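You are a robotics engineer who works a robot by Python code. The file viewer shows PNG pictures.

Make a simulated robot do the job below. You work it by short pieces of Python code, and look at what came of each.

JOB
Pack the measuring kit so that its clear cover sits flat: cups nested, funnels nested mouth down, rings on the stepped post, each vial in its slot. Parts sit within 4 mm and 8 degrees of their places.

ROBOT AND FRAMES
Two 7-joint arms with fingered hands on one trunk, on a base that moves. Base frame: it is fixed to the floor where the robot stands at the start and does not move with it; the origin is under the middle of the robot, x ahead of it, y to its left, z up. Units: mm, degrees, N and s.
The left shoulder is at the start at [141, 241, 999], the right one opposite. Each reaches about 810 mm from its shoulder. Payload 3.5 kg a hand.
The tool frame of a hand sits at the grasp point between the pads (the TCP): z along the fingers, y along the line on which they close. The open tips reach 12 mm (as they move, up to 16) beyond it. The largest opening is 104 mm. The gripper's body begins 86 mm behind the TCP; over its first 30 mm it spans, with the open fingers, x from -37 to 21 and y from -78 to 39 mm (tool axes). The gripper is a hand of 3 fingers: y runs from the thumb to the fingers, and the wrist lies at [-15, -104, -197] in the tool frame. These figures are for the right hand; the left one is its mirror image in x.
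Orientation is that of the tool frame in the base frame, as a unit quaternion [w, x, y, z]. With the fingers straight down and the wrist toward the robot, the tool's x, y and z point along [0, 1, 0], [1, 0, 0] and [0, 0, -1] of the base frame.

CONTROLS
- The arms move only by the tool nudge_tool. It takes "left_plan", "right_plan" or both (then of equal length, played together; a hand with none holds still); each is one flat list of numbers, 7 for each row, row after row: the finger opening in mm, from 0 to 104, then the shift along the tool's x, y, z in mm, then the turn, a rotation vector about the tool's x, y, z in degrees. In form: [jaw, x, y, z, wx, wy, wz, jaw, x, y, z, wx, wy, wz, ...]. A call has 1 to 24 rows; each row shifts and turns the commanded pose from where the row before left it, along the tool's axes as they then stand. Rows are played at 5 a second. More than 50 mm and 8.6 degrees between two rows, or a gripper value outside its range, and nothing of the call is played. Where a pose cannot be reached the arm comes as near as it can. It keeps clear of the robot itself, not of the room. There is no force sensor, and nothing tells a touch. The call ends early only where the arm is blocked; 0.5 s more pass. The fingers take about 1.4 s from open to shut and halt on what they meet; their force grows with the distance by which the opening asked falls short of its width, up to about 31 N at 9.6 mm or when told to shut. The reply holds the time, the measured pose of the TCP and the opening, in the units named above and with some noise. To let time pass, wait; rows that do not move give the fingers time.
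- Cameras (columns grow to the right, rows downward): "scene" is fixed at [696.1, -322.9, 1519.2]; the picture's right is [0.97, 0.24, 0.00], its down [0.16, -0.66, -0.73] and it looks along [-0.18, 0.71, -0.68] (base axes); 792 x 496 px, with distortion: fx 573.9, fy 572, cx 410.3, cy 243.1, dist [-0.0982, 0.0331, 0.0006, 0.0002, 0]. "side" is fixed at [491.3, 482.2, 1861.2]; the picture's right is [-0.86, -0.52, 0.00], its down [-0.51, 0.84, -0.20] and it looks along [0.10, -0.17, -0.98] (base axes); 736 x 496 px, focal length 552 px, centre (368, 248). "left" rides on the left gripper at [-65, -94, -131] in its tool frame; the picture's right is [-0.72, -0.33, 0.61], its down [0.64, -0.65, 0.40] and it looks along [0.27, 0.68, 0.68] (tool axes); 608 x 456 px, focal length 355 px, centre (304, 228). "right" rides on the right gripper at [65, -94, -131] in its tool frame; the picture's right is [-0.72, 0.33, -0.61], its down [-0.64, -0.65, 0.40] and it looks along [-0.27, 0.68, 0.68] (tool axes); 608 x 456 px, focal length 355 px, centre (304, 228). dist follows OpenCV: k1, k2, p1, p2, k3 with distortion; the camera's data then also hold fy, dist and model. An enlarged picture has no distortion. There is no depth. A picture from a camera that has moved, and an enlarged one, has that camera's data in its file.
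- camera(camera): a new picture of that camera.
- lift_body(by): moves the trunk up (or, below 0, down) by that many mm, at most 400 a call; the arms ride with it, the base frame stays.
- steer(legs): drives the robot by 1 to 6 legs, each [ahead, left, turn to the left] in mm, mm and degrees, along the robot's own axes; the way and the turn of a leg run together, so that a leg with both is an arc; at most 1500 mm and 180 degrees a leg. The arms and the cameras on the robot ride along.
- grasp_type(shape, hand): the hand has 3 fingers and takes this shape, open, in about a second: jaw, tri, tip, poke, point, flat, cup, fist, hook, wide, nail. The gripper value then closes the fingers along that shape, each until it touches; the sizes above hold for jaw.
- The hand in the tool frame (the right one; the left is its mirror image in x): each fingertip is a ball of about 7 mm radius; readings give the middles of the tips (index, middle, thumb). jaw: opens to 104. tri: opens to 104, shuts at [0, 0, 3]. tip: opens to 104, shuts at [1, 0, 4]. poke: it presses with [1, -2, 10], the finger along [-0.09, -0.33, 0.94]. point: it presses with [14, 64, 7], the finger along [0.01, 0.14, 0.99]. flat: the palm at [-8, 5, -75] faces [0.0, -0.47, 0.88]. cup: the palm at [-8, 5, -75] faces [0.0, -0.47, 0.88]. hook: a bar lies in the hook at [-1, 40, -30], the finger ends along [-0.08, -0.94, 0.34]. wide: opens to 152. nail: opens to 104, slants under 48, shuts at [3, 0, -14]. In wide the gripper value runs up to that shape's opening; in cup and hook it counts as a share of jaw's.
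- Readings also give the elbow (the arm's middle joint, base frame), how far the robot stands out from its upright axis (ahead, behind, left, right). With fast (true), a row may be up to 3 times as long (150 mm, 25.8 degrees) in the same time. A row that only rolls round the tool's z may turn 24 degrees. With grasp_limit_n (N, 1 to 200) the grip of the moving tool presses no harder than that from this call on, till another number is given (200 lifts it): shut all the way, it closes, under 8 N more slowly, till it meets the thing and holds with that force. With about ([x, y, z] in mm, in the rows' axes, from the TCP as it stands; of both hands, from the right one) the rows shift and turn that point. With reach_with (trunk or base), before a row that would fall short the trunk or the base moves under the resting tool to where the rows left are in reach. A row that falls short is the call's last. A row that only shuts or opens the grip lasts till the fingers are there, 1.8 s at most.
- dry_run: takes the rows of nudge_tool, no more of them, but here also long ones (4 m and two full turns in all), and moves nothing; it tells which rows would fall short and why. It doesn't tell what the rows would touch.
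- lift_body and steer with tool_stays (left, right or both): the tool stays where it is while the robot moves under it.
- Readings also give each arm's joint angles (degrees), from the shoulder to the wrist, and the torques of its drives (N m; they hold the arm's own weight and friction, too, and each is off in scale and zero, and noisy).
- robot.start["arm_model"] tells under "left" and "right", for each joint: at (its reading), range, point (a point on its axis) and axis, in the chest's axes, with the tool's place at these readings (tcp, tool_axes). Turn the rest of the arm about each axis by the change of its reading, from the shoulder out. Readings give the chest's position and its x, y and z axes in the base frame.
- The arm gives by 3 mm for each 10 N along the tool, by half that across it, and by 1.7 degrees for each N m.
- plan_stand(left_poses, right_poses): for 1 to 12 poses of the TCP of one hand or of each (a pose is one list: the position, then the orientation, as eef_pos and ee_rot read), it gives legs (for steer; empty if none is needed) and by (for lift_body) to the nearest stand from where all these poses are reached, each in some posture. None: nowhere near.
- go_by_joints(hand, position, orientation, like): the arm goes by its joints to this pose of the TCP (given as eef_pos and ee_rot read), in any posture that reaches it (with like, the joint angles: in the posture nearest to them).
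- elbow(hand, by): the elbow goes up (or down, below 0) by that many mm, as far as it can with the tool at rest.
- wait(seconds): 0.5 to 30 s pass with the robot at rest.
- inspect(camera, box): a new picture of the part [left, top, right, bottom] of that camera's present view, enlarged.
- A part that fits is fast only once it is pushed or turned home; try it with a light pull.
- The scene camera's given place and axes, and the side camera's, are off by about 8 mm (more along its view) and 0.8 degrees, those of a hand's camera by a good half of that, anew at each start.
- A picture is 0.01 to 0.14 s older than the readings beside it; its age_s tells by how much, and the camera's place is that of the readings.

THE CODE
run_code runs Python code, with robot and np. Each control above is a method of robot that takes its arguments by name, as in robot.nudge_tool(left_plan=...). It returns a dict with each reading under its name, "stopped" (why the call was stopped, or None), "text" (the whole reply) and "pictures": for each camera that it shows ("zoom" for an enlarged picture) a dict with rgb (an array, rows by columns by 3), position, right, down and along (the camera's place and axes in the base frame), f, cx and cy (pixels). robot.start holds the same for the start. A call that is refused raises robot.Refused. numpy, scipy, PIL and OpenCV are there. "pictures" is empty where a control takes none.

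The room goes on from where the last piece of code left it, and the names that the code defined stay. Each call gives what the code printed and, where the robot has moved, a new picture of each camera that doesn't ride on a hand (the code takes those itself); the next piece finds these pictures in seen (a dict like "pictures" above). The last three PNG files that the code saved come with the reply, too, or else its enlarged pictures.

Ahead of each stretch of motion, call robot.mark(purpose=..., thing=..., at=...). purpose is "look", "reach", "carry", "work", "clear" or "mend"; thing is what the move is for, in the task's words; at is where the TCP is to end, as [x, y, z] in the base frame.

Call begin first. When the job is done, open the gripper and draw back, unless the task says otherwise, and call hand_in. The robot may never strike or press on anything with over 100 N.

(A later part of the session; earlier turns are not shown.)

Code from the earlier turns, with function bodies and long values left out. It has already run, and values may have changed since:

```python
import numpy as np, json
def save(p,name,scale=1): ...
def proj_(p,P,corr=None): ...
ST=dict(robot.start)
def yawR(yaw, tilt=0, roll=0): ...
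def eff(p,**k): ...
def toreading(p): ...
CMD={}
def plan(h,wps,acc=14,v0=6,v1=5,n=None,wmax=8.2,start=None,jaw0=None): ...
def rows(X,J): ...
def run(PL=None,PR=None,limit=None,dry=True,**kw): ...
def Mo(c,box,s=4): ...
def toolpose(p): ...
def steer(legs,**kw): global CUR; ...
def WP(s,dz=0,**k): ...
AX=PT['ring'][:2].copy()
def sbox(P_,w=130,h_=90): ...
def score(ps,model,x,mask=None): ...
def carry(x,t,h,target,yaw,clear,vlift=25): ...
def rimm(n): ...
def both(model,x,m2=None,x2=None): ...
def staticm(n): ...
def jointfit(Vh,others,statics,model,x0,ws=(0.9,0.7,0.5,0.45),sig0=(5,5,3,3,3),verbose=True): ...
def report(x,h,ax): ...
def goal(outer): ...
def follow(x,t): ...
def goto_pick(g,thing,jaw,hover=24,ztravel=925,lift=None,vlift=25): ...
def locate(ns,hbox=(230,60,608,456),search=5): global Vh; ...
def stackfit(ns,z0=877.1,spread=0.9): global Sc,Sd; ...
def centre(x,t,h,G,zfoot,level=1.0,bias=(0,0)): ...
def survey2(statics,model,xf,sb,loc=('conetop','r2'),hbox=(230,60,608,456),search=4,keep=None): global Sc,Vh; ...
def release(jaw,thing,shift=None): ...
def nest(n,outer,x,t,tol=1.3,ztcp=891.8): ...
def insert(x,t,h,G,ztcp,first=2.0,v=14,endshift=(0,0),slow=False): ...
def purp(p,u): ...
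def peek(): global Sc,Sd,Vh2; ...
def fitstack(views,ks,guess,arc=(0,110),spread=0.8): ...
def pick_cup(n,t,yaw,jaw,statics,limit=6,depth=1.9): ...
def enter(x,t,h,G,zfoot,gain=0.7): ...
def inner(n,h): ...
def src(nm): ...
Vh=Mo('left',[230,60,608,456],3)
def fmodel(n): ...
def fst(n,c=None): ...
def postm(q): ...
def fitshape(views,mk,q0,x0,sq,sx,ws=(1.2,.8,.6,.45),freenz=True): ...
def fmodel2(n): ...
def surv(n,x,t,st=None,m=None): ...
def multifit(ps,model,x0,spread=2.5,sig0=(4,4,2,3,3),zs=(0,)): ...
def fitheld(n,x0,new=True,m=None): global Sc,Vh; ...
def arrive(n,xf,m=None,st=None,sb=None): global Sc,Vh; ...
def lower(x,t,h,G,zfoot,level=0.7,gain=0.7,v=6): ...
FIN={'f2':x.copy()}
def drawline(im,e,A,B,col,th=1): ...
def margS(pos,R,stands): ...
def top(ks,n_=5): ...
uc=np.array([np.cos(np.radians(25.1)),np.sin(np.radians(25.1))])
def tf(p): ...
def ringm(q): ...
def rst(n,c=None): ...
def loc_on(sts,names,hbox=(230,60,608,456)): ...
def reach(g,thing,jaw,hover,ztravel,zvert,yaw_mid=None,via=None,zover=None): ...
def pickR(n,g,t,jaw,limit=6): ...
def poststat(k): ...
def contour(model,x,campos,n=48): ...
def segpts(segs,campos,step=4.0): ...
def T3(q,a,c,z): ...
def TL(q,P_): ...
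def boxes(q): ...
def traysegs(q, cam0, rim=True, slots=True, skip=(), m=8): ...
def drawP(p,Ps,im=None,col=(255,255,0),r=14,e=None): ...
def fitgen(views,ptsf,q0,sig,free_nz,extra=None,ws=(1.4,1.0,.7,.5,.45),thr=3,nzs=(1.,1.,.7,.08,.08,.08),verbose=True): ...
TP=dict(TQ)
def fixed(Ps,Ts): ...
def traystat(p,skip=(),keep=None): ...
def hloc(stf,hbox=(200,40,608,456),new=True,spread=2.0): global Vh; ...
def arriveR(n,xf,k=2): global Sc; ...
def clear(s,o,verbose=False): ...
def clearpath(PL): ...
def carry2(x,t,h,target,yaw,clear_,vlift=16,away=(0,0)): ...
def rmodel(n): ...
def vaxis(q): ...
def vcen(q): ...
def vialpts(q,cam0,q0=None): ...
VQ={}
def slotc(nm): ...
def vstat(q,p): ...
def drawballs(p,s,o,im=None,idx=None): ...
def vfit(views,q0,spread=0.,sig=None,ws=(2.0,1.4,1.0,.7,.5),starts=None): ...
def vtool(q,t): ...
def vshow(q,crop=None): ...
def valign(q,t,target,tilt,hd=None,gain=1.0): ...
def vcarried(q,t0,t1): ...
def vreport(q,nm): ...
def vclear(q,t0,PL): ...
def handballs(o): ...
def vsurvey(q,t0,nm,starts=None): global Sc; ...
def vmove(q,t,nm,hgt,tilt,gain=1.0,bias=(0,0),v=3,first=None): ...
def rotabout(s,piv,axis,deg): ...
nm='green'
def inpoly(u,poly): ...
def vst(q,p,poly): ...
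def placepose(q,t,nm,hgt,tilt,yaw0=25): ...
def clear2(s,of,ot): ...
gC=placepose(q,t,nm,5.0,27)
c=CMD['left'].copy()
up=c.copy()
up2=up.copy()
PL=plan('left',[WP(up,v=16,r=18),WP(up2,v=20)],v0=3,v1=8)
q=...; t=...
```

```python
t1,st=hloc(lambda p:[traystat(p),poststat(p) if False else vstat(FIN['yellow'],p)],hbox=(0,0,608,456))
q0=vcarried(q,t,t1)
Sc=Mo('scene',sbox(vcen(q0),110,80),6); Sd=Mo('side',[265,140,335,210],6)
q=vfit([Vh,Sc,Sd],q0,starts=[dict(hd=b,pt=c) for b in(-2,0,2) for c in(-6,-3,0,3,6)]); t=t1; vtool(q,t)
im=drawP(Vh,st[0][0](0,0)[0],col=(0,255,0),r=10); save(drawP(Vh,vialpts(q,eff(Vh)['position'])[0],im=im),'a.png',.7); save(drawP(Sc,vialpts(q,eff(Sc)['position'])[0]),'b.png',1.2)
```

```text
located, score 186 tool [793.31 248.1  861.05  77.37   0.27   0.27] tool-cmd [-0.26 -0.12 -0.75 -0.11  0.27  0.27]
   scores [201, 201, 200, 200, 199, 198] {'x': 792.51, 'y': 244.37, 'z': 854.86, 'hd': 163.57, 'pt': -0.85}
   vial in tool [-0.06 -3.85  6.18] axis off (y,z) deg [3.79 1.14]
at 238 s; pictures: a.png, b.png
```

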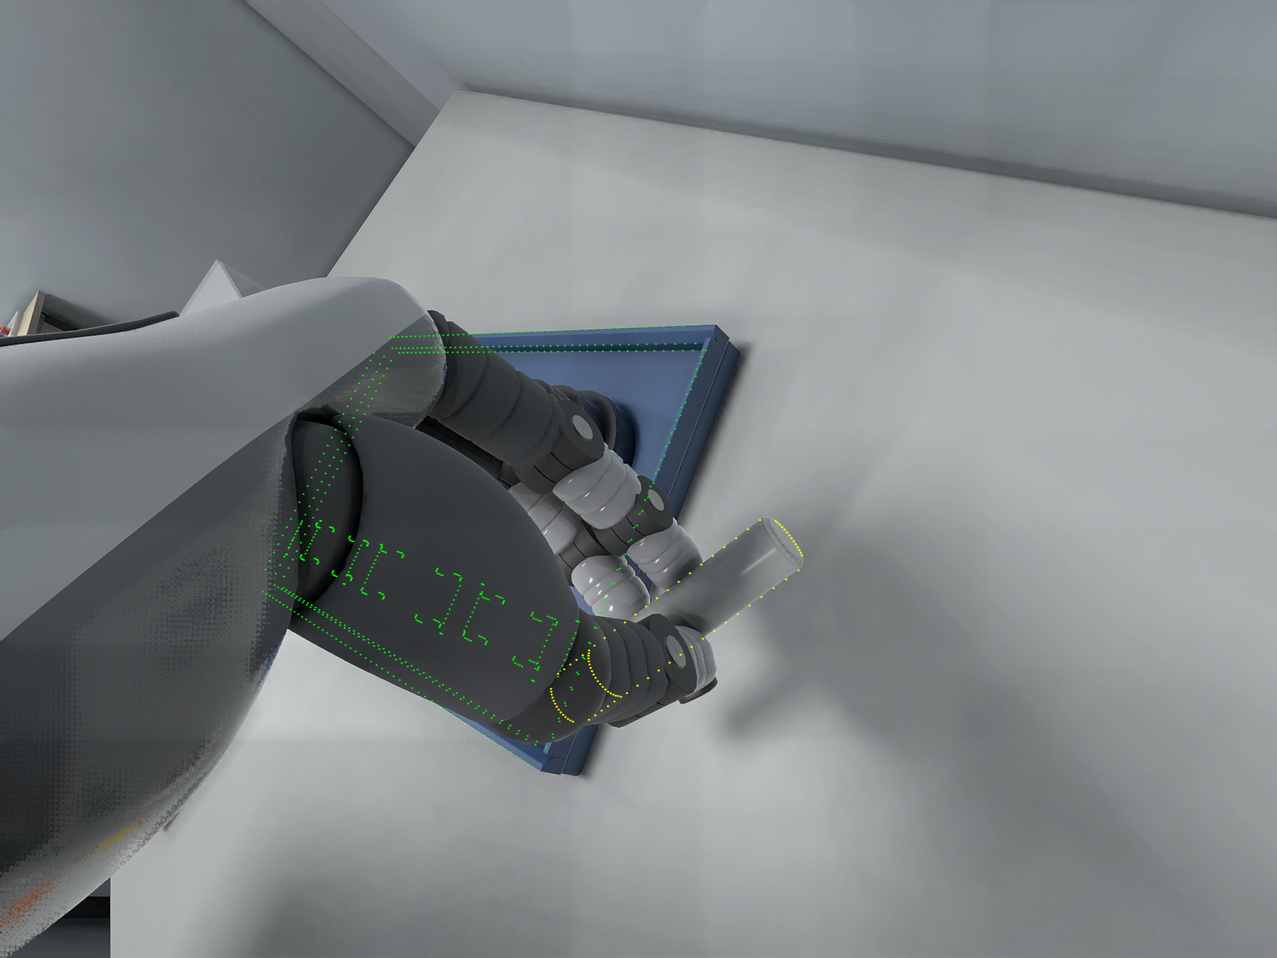

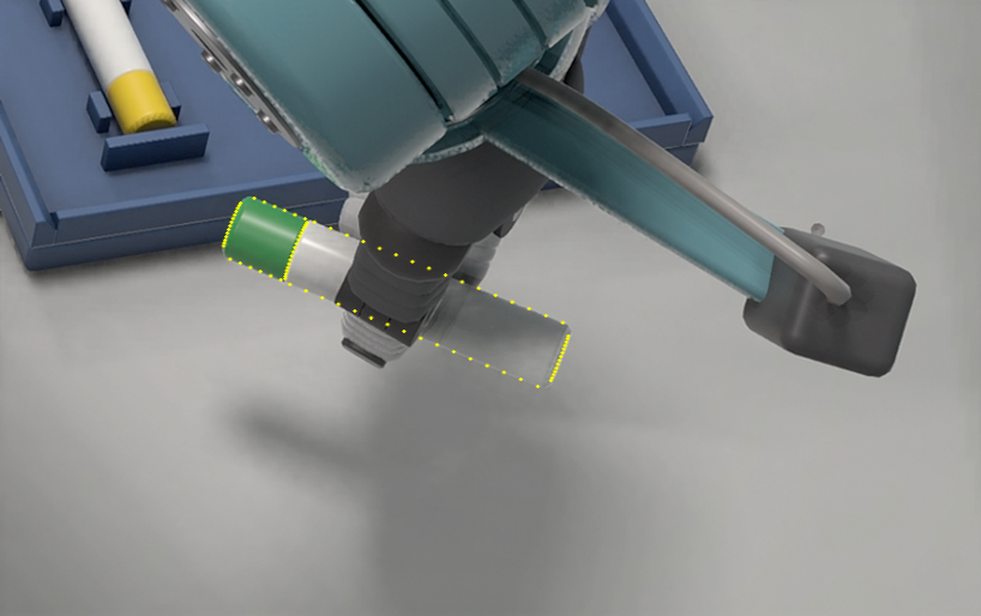

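```python
CMD['left'][:3]=t[:3]
gC=placepose(q,t,nm,5.0,27); hv=gC.copy(); hv[:3]+=np.r_[-3*uc,13]
w1=np.r_[T3(TP,-115,-100,868),55,10,0]; w2=np.r_[T3(TP,10,-88,866),32,24,-1]; w3=hv.copy(); w3[:3]+=np.r_[-5*uc,18]
PL=plan('left',[WP(w1,v=35,r=50),WP(w2,v=40,r=40),WP(w3,v=28,r=16),WP(hv,v=9)],v0=5,v1=3)
print(np.round(PL[0],1)); print(clearpath((PL[0],[4]*len(PL[1]))),vclear(q,t,PL))
stand=tuple(ST['robot x, y, heading']); print([round(float(margS(s[:3],yawR(*s[3:]),[stand])[0][0])) for s in list(PL[0])+[gC]])
print(robot.dry_run(left_plan=rows(*PL))['text'])
```

```text
[[793.3 248.1 861.   77.5   0.    0. ]
 [785.  252.3 861.8  75.1   1.1   0. ]
 [766.1 261.9 863.5  69.6   3.5   0. ]
 [742.8 275.4 865.5  62.7   6.6  -0. ]
 [722.3 293.9 866.8  55.9  10.   -0.1]
 [705.5 318.8 867.3  49.2  13.6  -0.3]
 [692.9 351.  866.9  42.7  17.5  -0.5]
 [681.3 383.8 866.3  36.5  21.3  -0.8]
 [672.  413.7 865.1  32.5  24.   -0.9]
 [664.8 440.9 863.3  30.6  25.6  -0.9]
 [659.6 463.3 860.7  29.7  26.6  -0.8]
 [659.8 472.6 851.2  29.4  27.   -0.8]
 [661.7 474.2 843.   29.4  27.   -0.8]]
{'wall': (127.8, 0, 43), 'cups': (10.5, 11, 18), 'funnel': (48.3, 7, 3), 'post': (47.4, 1, 19)} (array([ 61. ,  41.8,  32.1, 828.7]), array([847., 848., 850., 851., 853., 853., 853., 852., 851., 849., 846., 837., 829.]))
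[19, 18, 19, 20, 18, 18, 17, 15, 9, 7, 7, 8, 9, 10]
every row is in reach
left fingertips at the last pose, as now bent (base frame): [[674.0, 469.0, 844.0], [666.0, 485.0, 844.0], [651.0, 468.0, 834.0]]
at 238 s; pictures: scene, side
```

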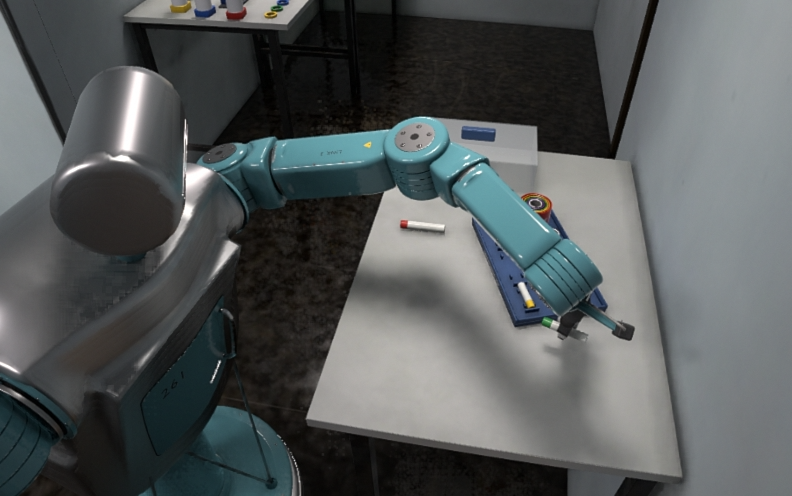

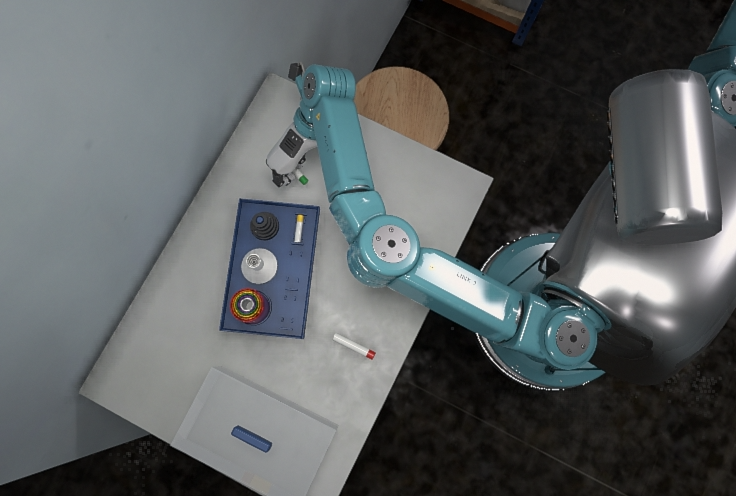

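```python
run(PL); print(ST['left_fingertips'])
q,t=vsurvey(q,t,nm)
```

```text
left t 240.7 cmd [661.74 474.22 842.96  29.38  27.01  -0.79] meas-cmd [ 1.33 -0.51  0.94 -0.11 -0.03  0.47] w 5.9 
   q [142.3, 92.3, -127.4, 137.9, 21.3, -80.0, 88.4] elbow [301.1, 595.8, 989.6] chest z 1002.8
[[-9.1, 8.2, 3.9], [8.5, 9.3, 3.8], [1.5, -14.3, 2.7]]
   located, score 212 tool [660.76 472.03 845.85  29.25  27.28  -0.36] tool-cmd [-0.98 -2.2   2.89 -0.13  0.27  0.43]
   expected   slot off: along -1.52 across -4.79 above seat 20.89 yaw 0.06 pitch 0.40
   scores [119, 117, 117, 116, 115, 114] {'x': 661.85, 'y': 472.51, 'z': 837.47, 'hd': 117.57, 'pt': 0.0}
   vial in tool [-0.05 -2.79  7.99] axis off (y,z) deg [1.49 0.41]
   slot off: along -1.40 across -3.02 above seat 19.76 yaw 2.44 pitch 0.00
at 241 s; pictures: scene, side, a.png, b.png
```

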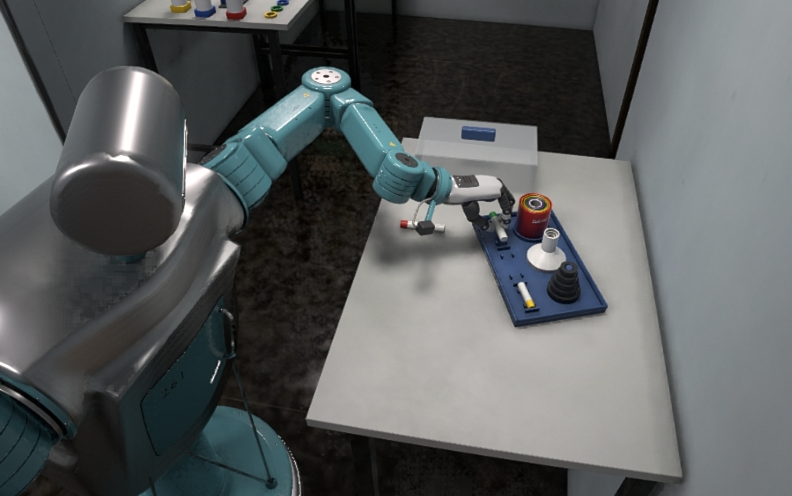

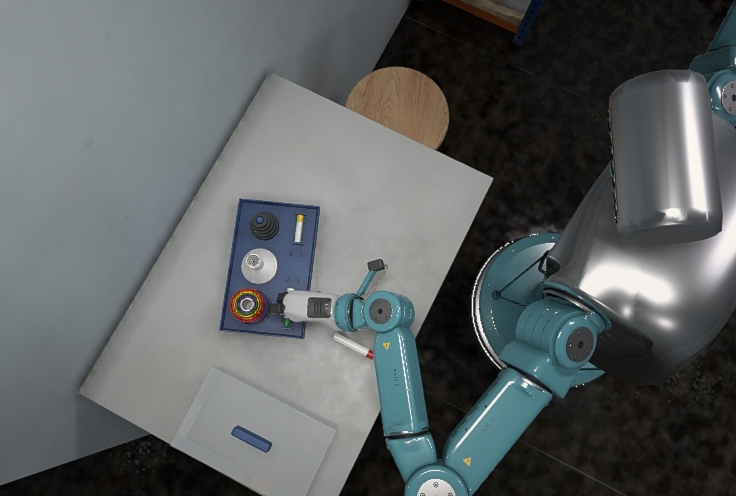

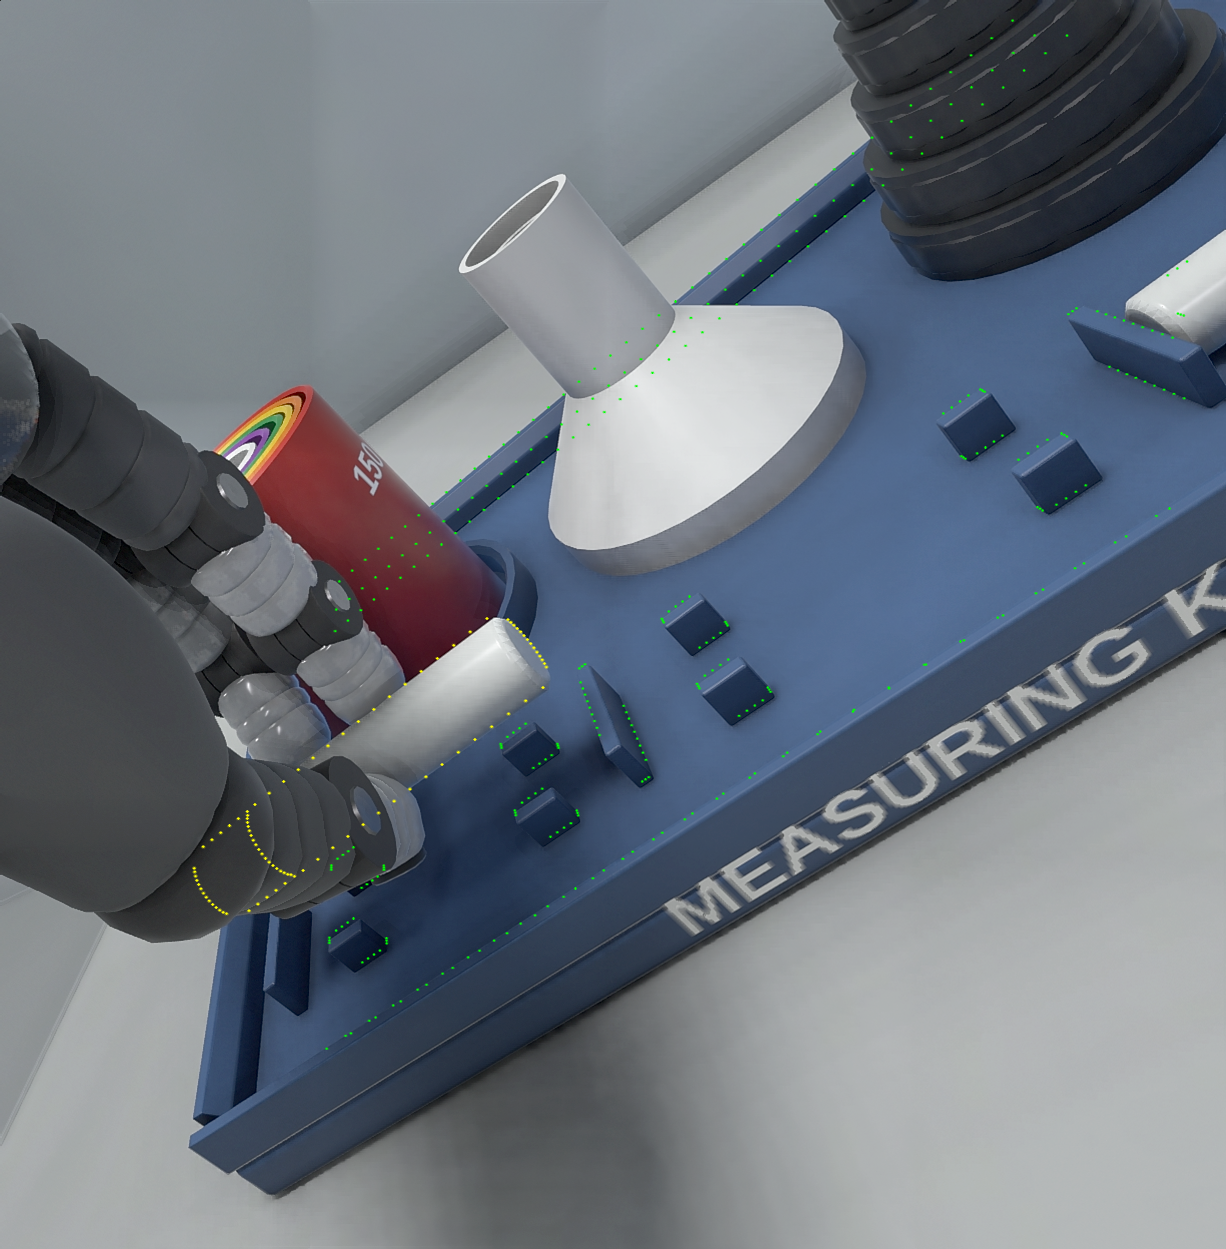

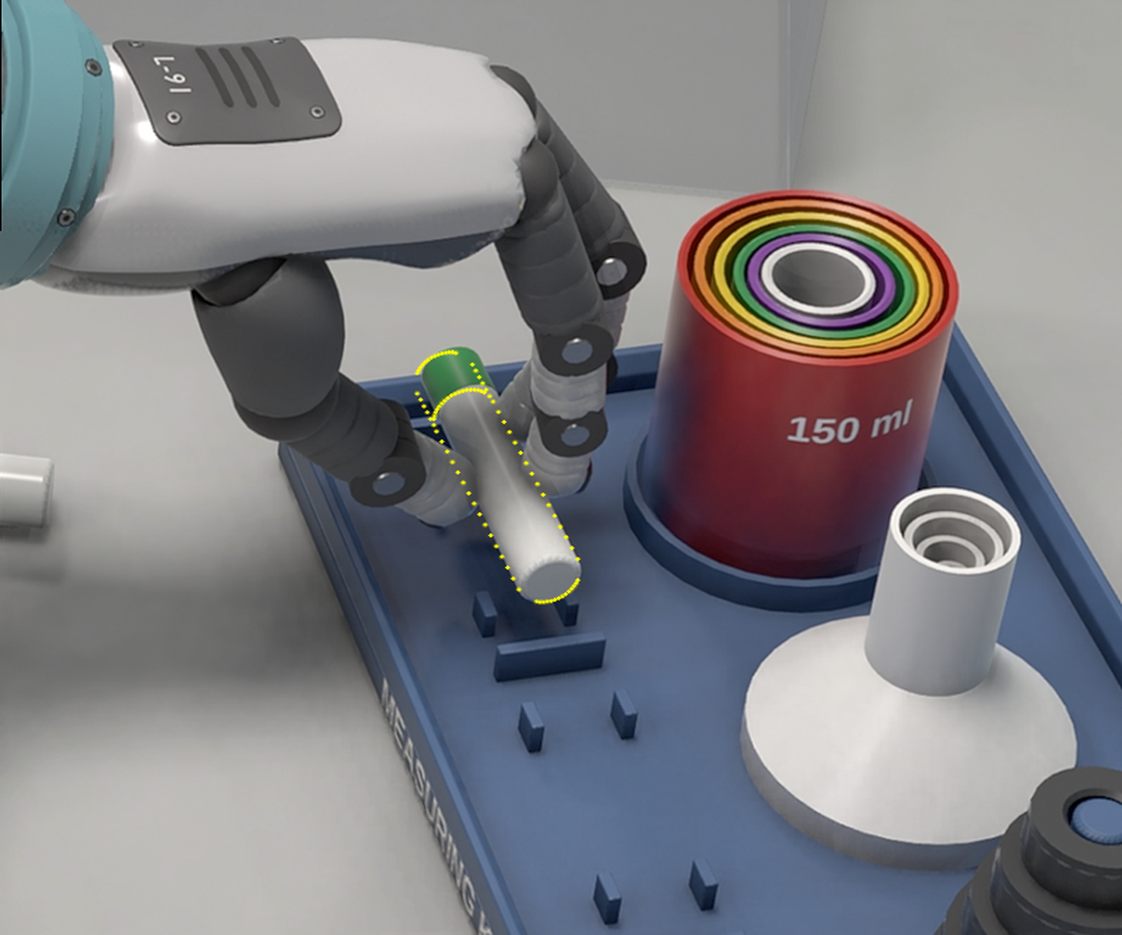

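```python
HANDPOLY=np.array([[0,300],[220,420],[300,370],[560,160],[700,280],[880,340],[860,420],[620,590],[540,600],[555,690],[435,800],[435,880],[300,925],[150,955],[0,890]])
def hloc2(stf,spread=1.6,new=False,ws=(1.0,.7,.5,.45),hbox=(200,40,608,456),base=None):
    global Vh
    if new: Vh=Mo('left',list(hbox),3); Vh['nz']=np.zeros(6)
    b=Vh['nz'].copy() if base is None else np.array(base,float); Vh['nz']=b.copy(); st=stf(Vh); R=[]
    for d in [(0,0,0)]+[(i,j,k) for i in(-1,1) for j in(-1,1) for k in(-1,1)]+[(2*s*(i==0),2*s*(i==1),2*s*(i==2)) for i in range(3) for s in(-1,1)]:
        Vh['nz']=np.r_[b[:3]+np.array(d)*spread,0,0,0]
        t,_,sc=jointfit(Vh,[],st,None,np.zeros(5),ws=ws,verbose=False); R.append((sc,Vh['nz'].copy(),t))
    R.sort(key=lambda x:-x[0]); Vh['nz']=R[0][1]
    for x in R[:5]: print('   ',round(x[0]),x[2],x[1])
    return R[0][2],st
keepC=lambda P_,u:~inpoly(u,HANDPOLY)&~((u[:,0]>840)&(u[:,1]<290)&(u[:,1]>u[:,0]*0-1)&(u[:,0]>870))
t1,st=hloc2(lambda p:[traystat(p,keep=keepC)])
q0=vcarried(vcarried(q,t,t),t,t1)
qq=vfit([Vh,Sc],q0,starts=[dict(hd=b,pt=c,x=d) for b in(-4,-2,0) for c in(-2,0,2) for d in(0,1)]); vtool(qq,t1); vreport(qq,nm)
im=drawP(Vh,st[0][0](0,0)[0],col=(0,255,0),r=10); save(drawP(Vh,vialpts(qq,eff(Vh)['position'])[0],im=im),'a.png')
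im=drawP(Sc,traysegs(TP,eff(Sc)['position'])[0],col=(0,255,0)); save(drawP(Sc,vialpts(qq,eff(Sc)['position'])[0],im=im),'b.png',1.4)
```

```text
208 [660.72 472.06 845.79  29.26  27.23  -0.42] [-2.19 -2.94  0.13 -0.06  0.07  0.11]
    208 [660.71 472.06 845.79  29.27  27.23  -0.42] [-2.19 -2.95  0.13 -0.06  0.07  0.11]
    205 [660.7  472.04 845.79  29.24  27.23  -0.41] [-2.23 -2.95  0.14 -0.06  0.06  0.1 ]
    190 [661.37 472.78 846.96  29.14  27.2   -0.26] [-1.53 -2.27  1.24 -0.07  0.06 -0.04]
    186 [661.99 470.34 847.32  29.13  27.15  -0.24] [-0.83 -4.7   1.72 -0.03  0.04 -0.07]
   scores [138, 133, 132, 132, 132, 130] {'x': 662.42, 'y': 473.67, 'z': 837.36, 'hd': 116.25, 'pt': 1.29}
   vial in tool [ 0.64 -1.84  8.53] axis off (y,z) deg [ 3.27 -0.19]
   slot off: along -0.59 across -2.01 above seat 19.65 yaw 1.12 pitch 1.29
at 241 s; pictures: a.png, b.png
```

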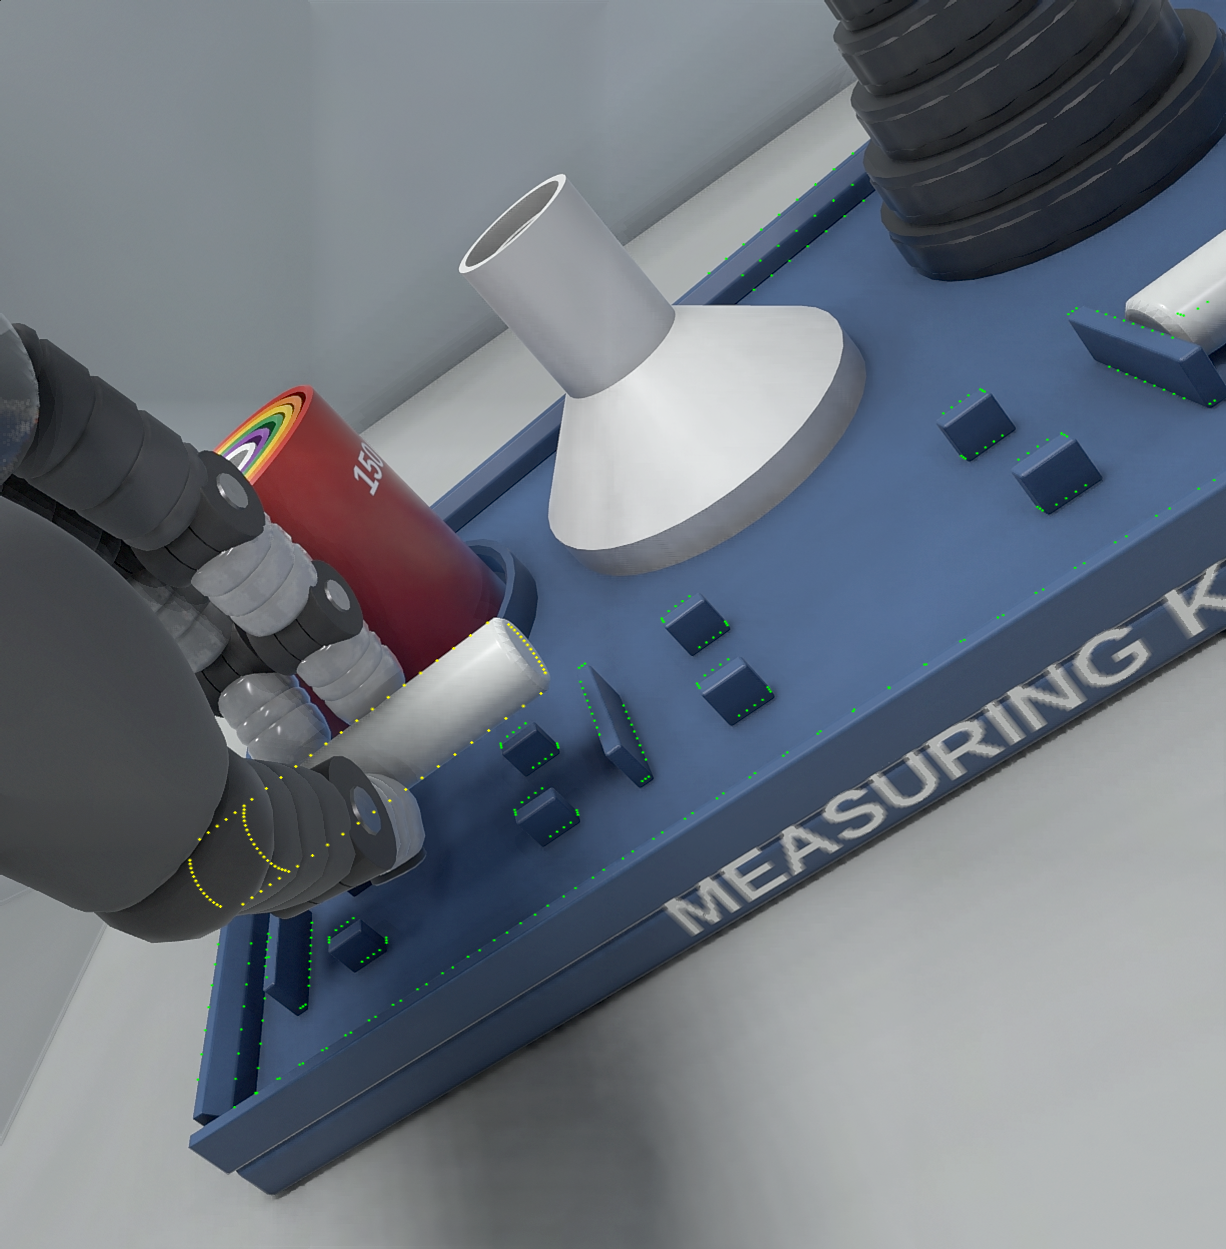

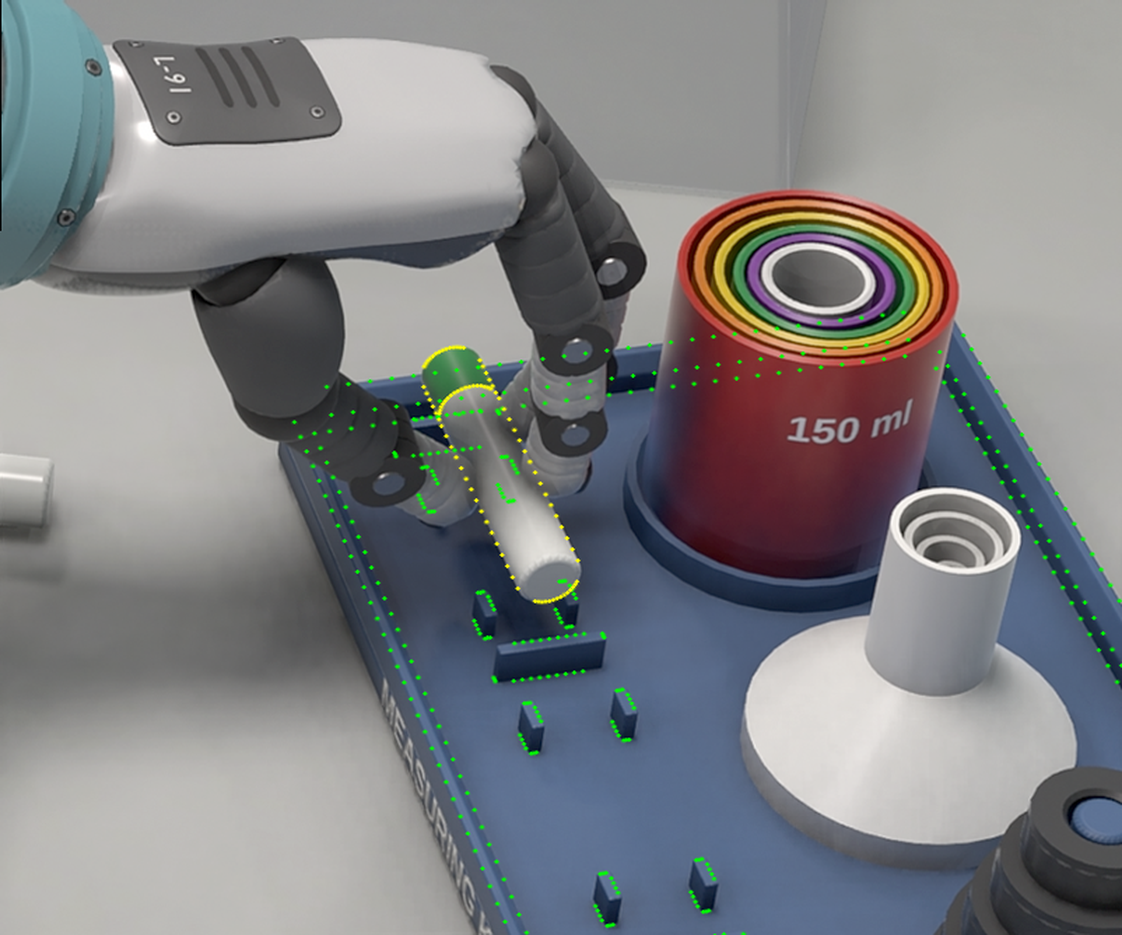

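```python
nzA=Vh['nz'].copy()
def slotstat(p,keep):
    e=eff(p); Ps,Ts,_=traysegs(TP,e['position'],rim=False); u=proj_(e,Ps); H_,W_=p['rgb'].shape[:2]
    ok=((Ps-e['position'])@e['along']>10)&(u[:,0]>10)&(u[:,0]<W_-10)&(u[:,1]>10)&(u[:,1]<H_-10)&keep(Ps,u); return fixed(Ps[ok],Ts[ok])
t2,st2=hloc2(lambda p:[slotstat(p,keepC)],base=nzA+np.r_[1,1,-.5,0,0,0],spread=1.0)
Pt=traysegs(TP,eff(Vh)['position'])[0]
nzB=Vh['nz'].copy(); im=drawP(Vh,Pt,col=(255,0,0)); Vh['nz']=nzA; im=drawP(Vh,Pt,col=(0,255,0),im=im)
save(im[560:1210,160:820],'a.png',2); save(im[60:620,660:1226],'b.png',2)
```

```text
149 [661.97 472.55 845.8   29.12  27.13  -0.3 ] [-0.97 -2.33  0.31 -0.05 -0.02 -0.03]
    149 [661.96 472.55 845.8   29.12  27.13  -0.3 ] [-0.98 -2.33  0.31 -0.05 -0.03 -0.04]
    149 [661.97 472.55 845.8   29.12  27.13  -0.31] [-0.97 -2.33  0.31 -0.05 -0.02 -0.03]
    149 [661.97 472.55 845.8   29.11  27.13  -0.3 ] [-0.98 -2.33  0.31 -0.05 -0.03 -0.04]
    136 [662.33 472.93 845.46  29.15  27.15  -0.22] [-0.42 -2.18 -0.17 -0.01  0.07 -0.08]
at 241 s; pictures: a.png, b.png
```

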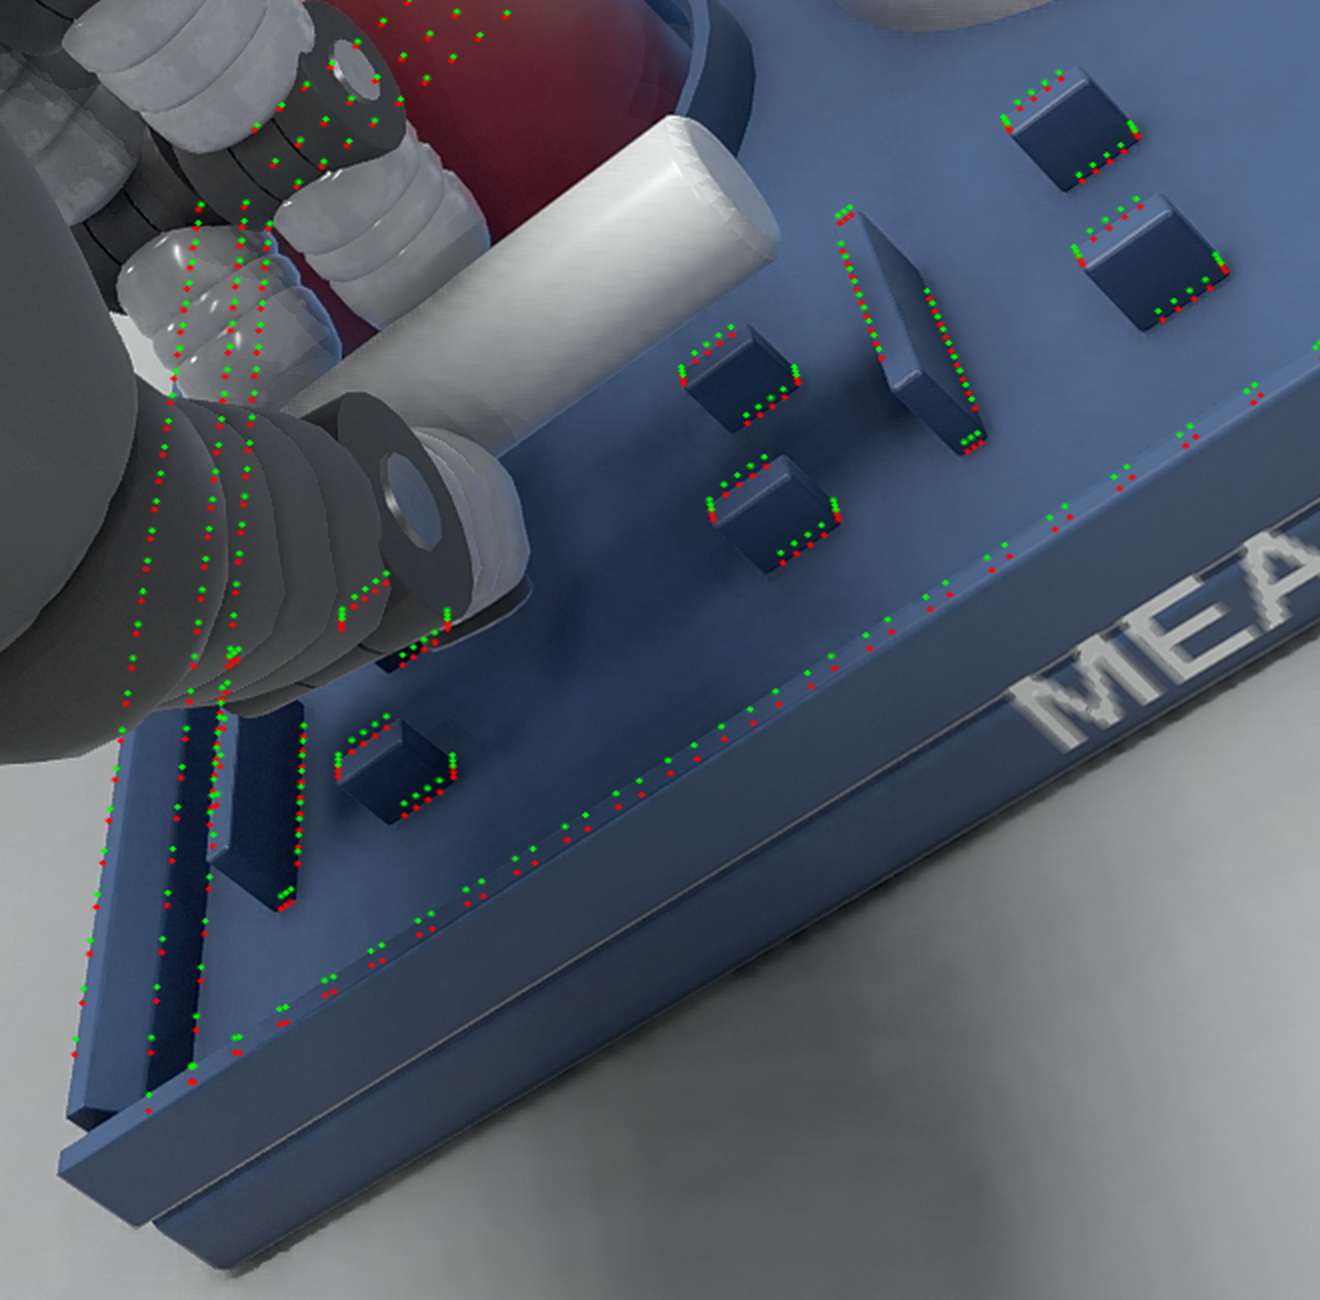

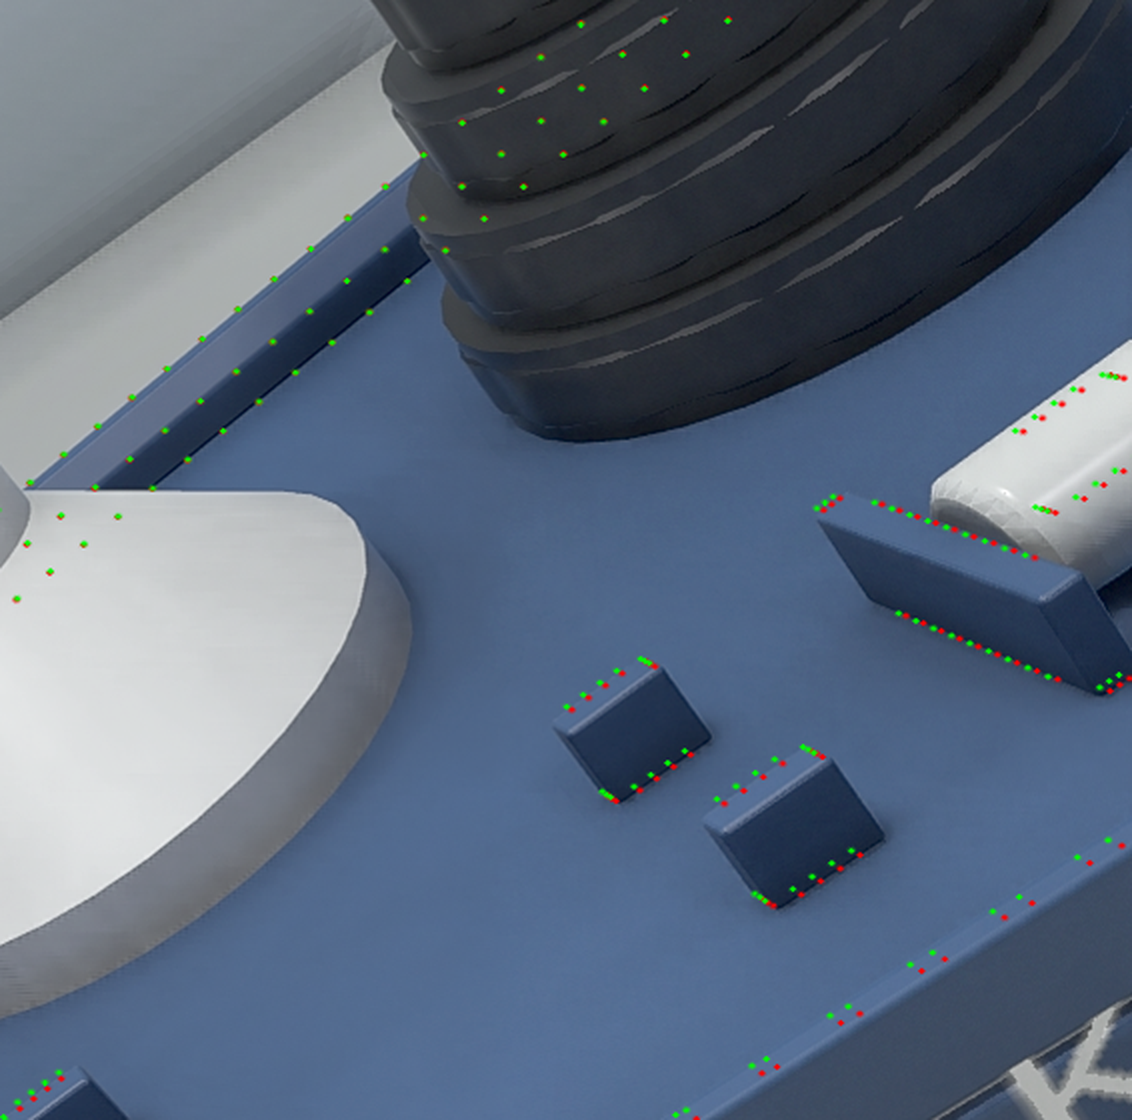

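```python
def hloc3(stf,new=True,spread=1.3,hbox=(200,40,608,456),base=None,ws=(1.1,.7,.5,.45)):
    global Vh
    if new: Vh=Mo('left',list(hbox),3)
    Vh['nz']=np.zeros(6); p_,R_=toolpose(Vh); b=(CMD['left'][:3]-p_)*.5 if base is None else np.array(base[:3]); Vh['nz']=np.r_[b,0,0,0]; st=stf(Vh); R=[]
    for d in [(0,0,0)]+[(i,j,k) for i in(-1,1) for j in(-1,1) for k in(-1,1)]:
        Vh['nz']=np.r_[b+np.array(d)*spread,0,0,0]
        t,_,sc=jointfit(Vh,[],st,None,np.zeros(5),ws=ws,verbose=False); R.append((sc,Vh['nz'].copy(),t))
    R.sort(key=lambda x:-x[0]); Vh['nz']=R[0][1]; t=R[0][2]; print('   located',[round(x[0]) for x in R],t,'tool-cmd',t-CMD['left'],'nz',Vh['nz']); return t,st
def vsurvey(q,t0,nm,starts=None,new=True,base=None,keep=None):
    global Sc
    keep=keep or keepC
    t,st=hloc3(lambda p:[traystat(p,skip=('near',),keep=keep)],new=new,base=base)
    if new: Sc=Mo('scene',sbox(slotc(nm)+[10,0,20],130,110),6)
    q0=vcarried(q,t0,t); print('   expected',end=''); vreport(q0,nm)
    q=vfit([Vh,Sc],q0,starts=starts or [dict(hd=b,pt=c,x=d) for b in(-2,0,2) for c in(-2,0,2) for d in(-.7,.7)]); vtool(q,t); vreport(q,nm)
    im=drawP(Vh,st[0][0](0,0)[0],col=(0,255,0),r=10); save(drawP(Vh,vialpts(q,eff(Vh)['position'])[0],im=im)[380:1150,100:900],'a.png',1.4); save(drawP(Sc,vialpts(q,eff(Sc)['position'])[0]),'b.png',1.4)
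    return q,t
q,t=vsurvey(qq,t2,nm,new=False,base=nzB)
```

```text
located [187, 185, 183, 143, 137, 129, 119, 117, 114] [661.96 472.57 845.77  29.12  27.15  -0.33] tool-cmd [ 0.22 -1.65  2.82 -0.26  0.14  0.46] nz [-1.03 -2.29  0.24 -0.07 -0.02 -0.01]
   expected   slot off: along -0.57 across -2.00 above seat 19.63 yaw 1.11 pitch 1.27
   scores [139, 139, 138, 138, 138, 138] {'x': 662.48, 'y': 472.59, 'z': 838.34, 'hd': 116.13, 'pt': 1.4}
   vial in tool [-0.19 -2.98  6.83] axis off (y,z) deg [ 3.3  -0.21]
   slot off: along -1.60 across -2.41 above seat 20.63 yaw 1.00 pitch 1.40
at 241 s; pictures: a.png, b.png
```

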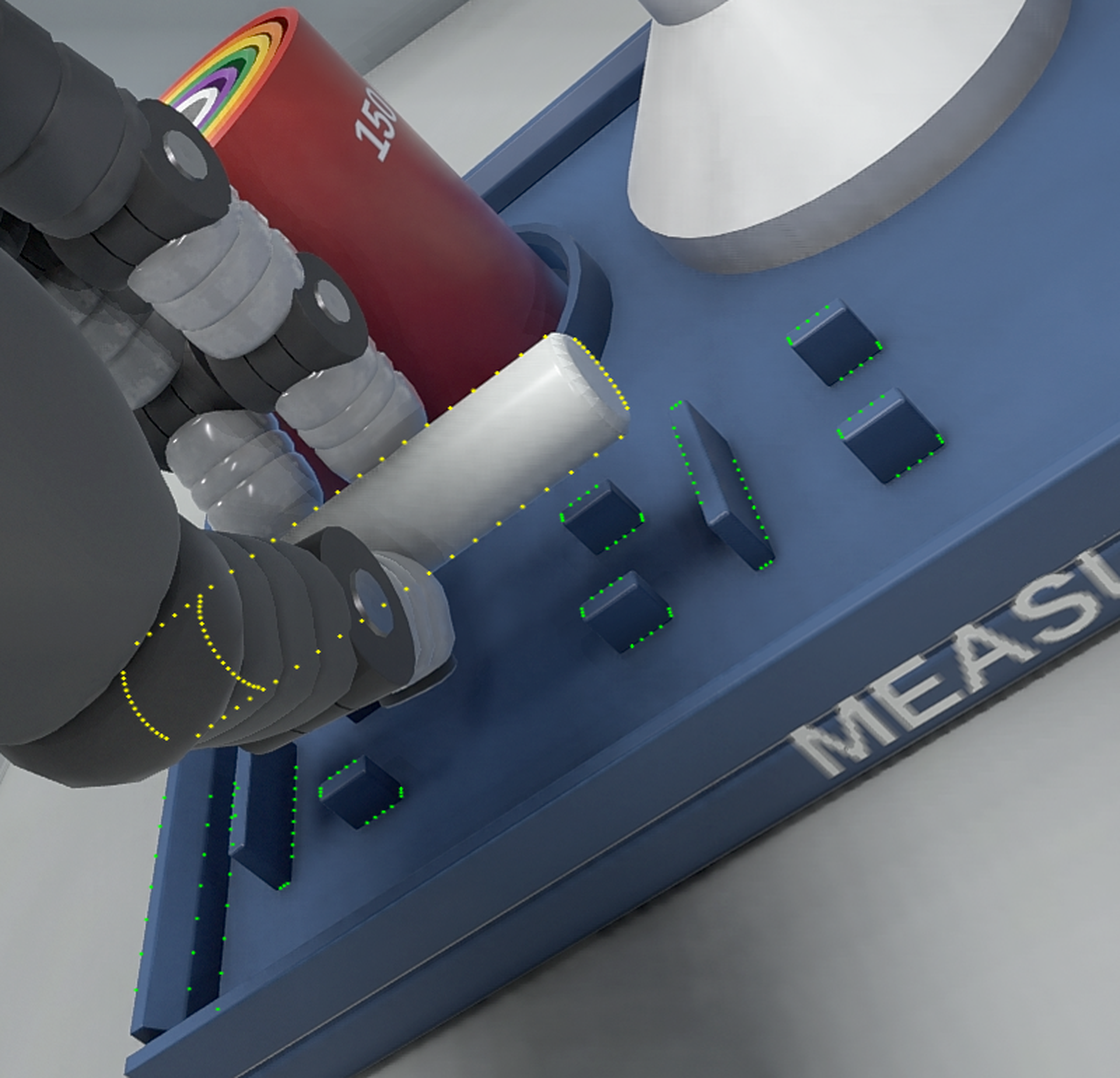

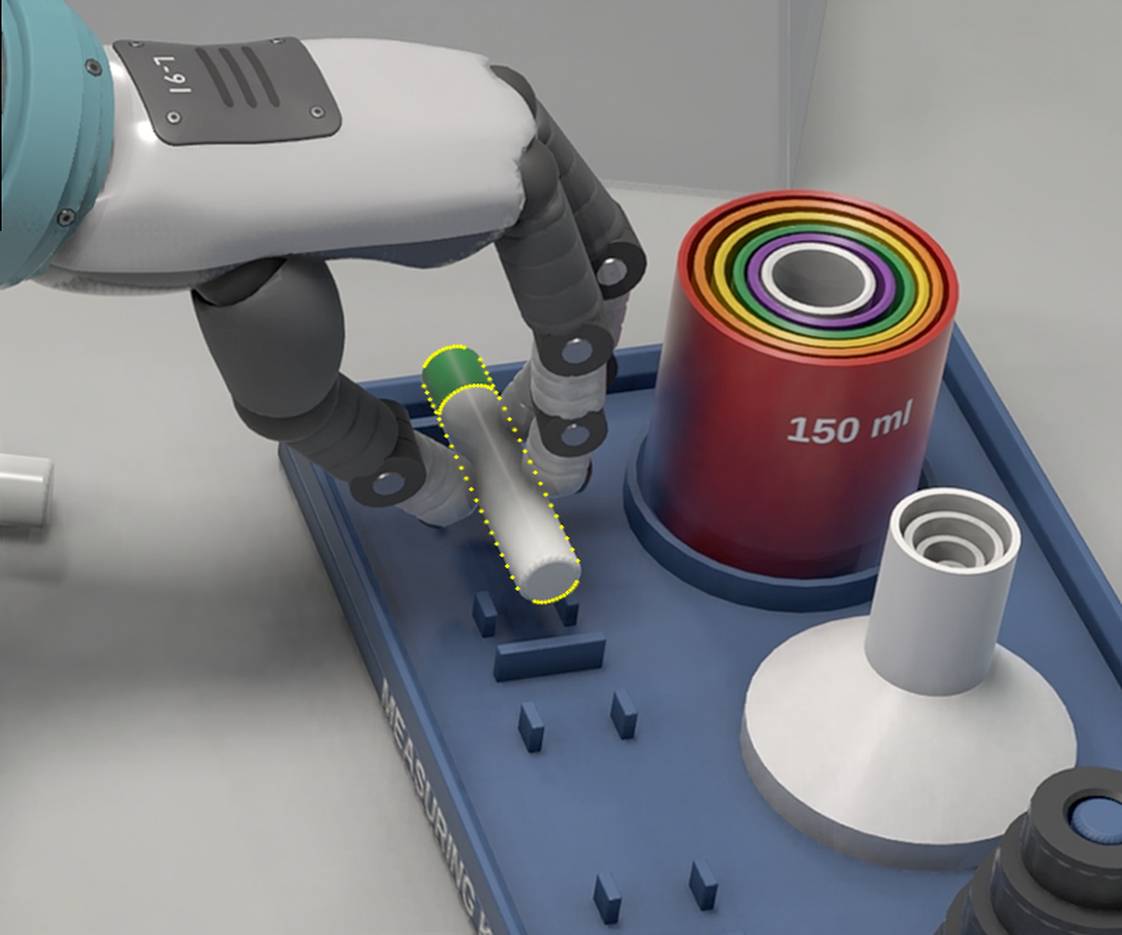

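```python
vmove(q,t,nm,11.0,27,v=4)
q,t=vsurvey(q,t,nm); print(clear2(t,3.5,15))
```

```text
{'wall': (256.6, 2, 3), 'cups': (6.1, 2, 18), 'funnel': (48.6, 2, 0), 'post': (122.8, 2, 0)}
left t 241.8 cmd [663.38 475.21 836.13  29.1   27.02  -2.37] meas-cmd [ 1.8   1.29 -2.23 -0.36 -0.17  0.32] w 5.8 
   q [141.0, 94.4, -128.0, 137.3, 19.4, -75.9, 88.8] elbow [290.8, 596.3, 979.4] chest z 1002.8
[[-9.9, 7.8, 5.2], [8.5, 9.3, 3.8], [0.8, -14.8, 3.2]]
   located [150, 150, 118, 118, 117, 109, 106, 94, 73] [662.92 475.96 835.53  28.62  27.07  -2.02] tool-cmd [-0.46  0.75 -0.6  -0.48  0.05  0.35] nz [-1.4  -0.09  0.13 -0.19  0.08 -0.15]
   expected   slot off: along 0.86 across -0.11 above seat 10.40 yaw -0.27 pitch -0.10
   scores [139, 139, 138, 138, 137, 137] {'x': 663.79, 'y': 476.19, 'z': 827.83, 'hd': 116.03, 'pt': 0.39}
   vial in tool [ 0.05 -2.73  7.25] axis off (y,z) deg [ 2.48 -1.18]
   slot off: along 1.11 across 0.30 above seat 10.13 yaw 0.90 pitch 0.39
rim 8.2(26) cups 7.4(19) floor 8.0(24)
at 242 s; pictures: scene, side, a.png, b.png
```

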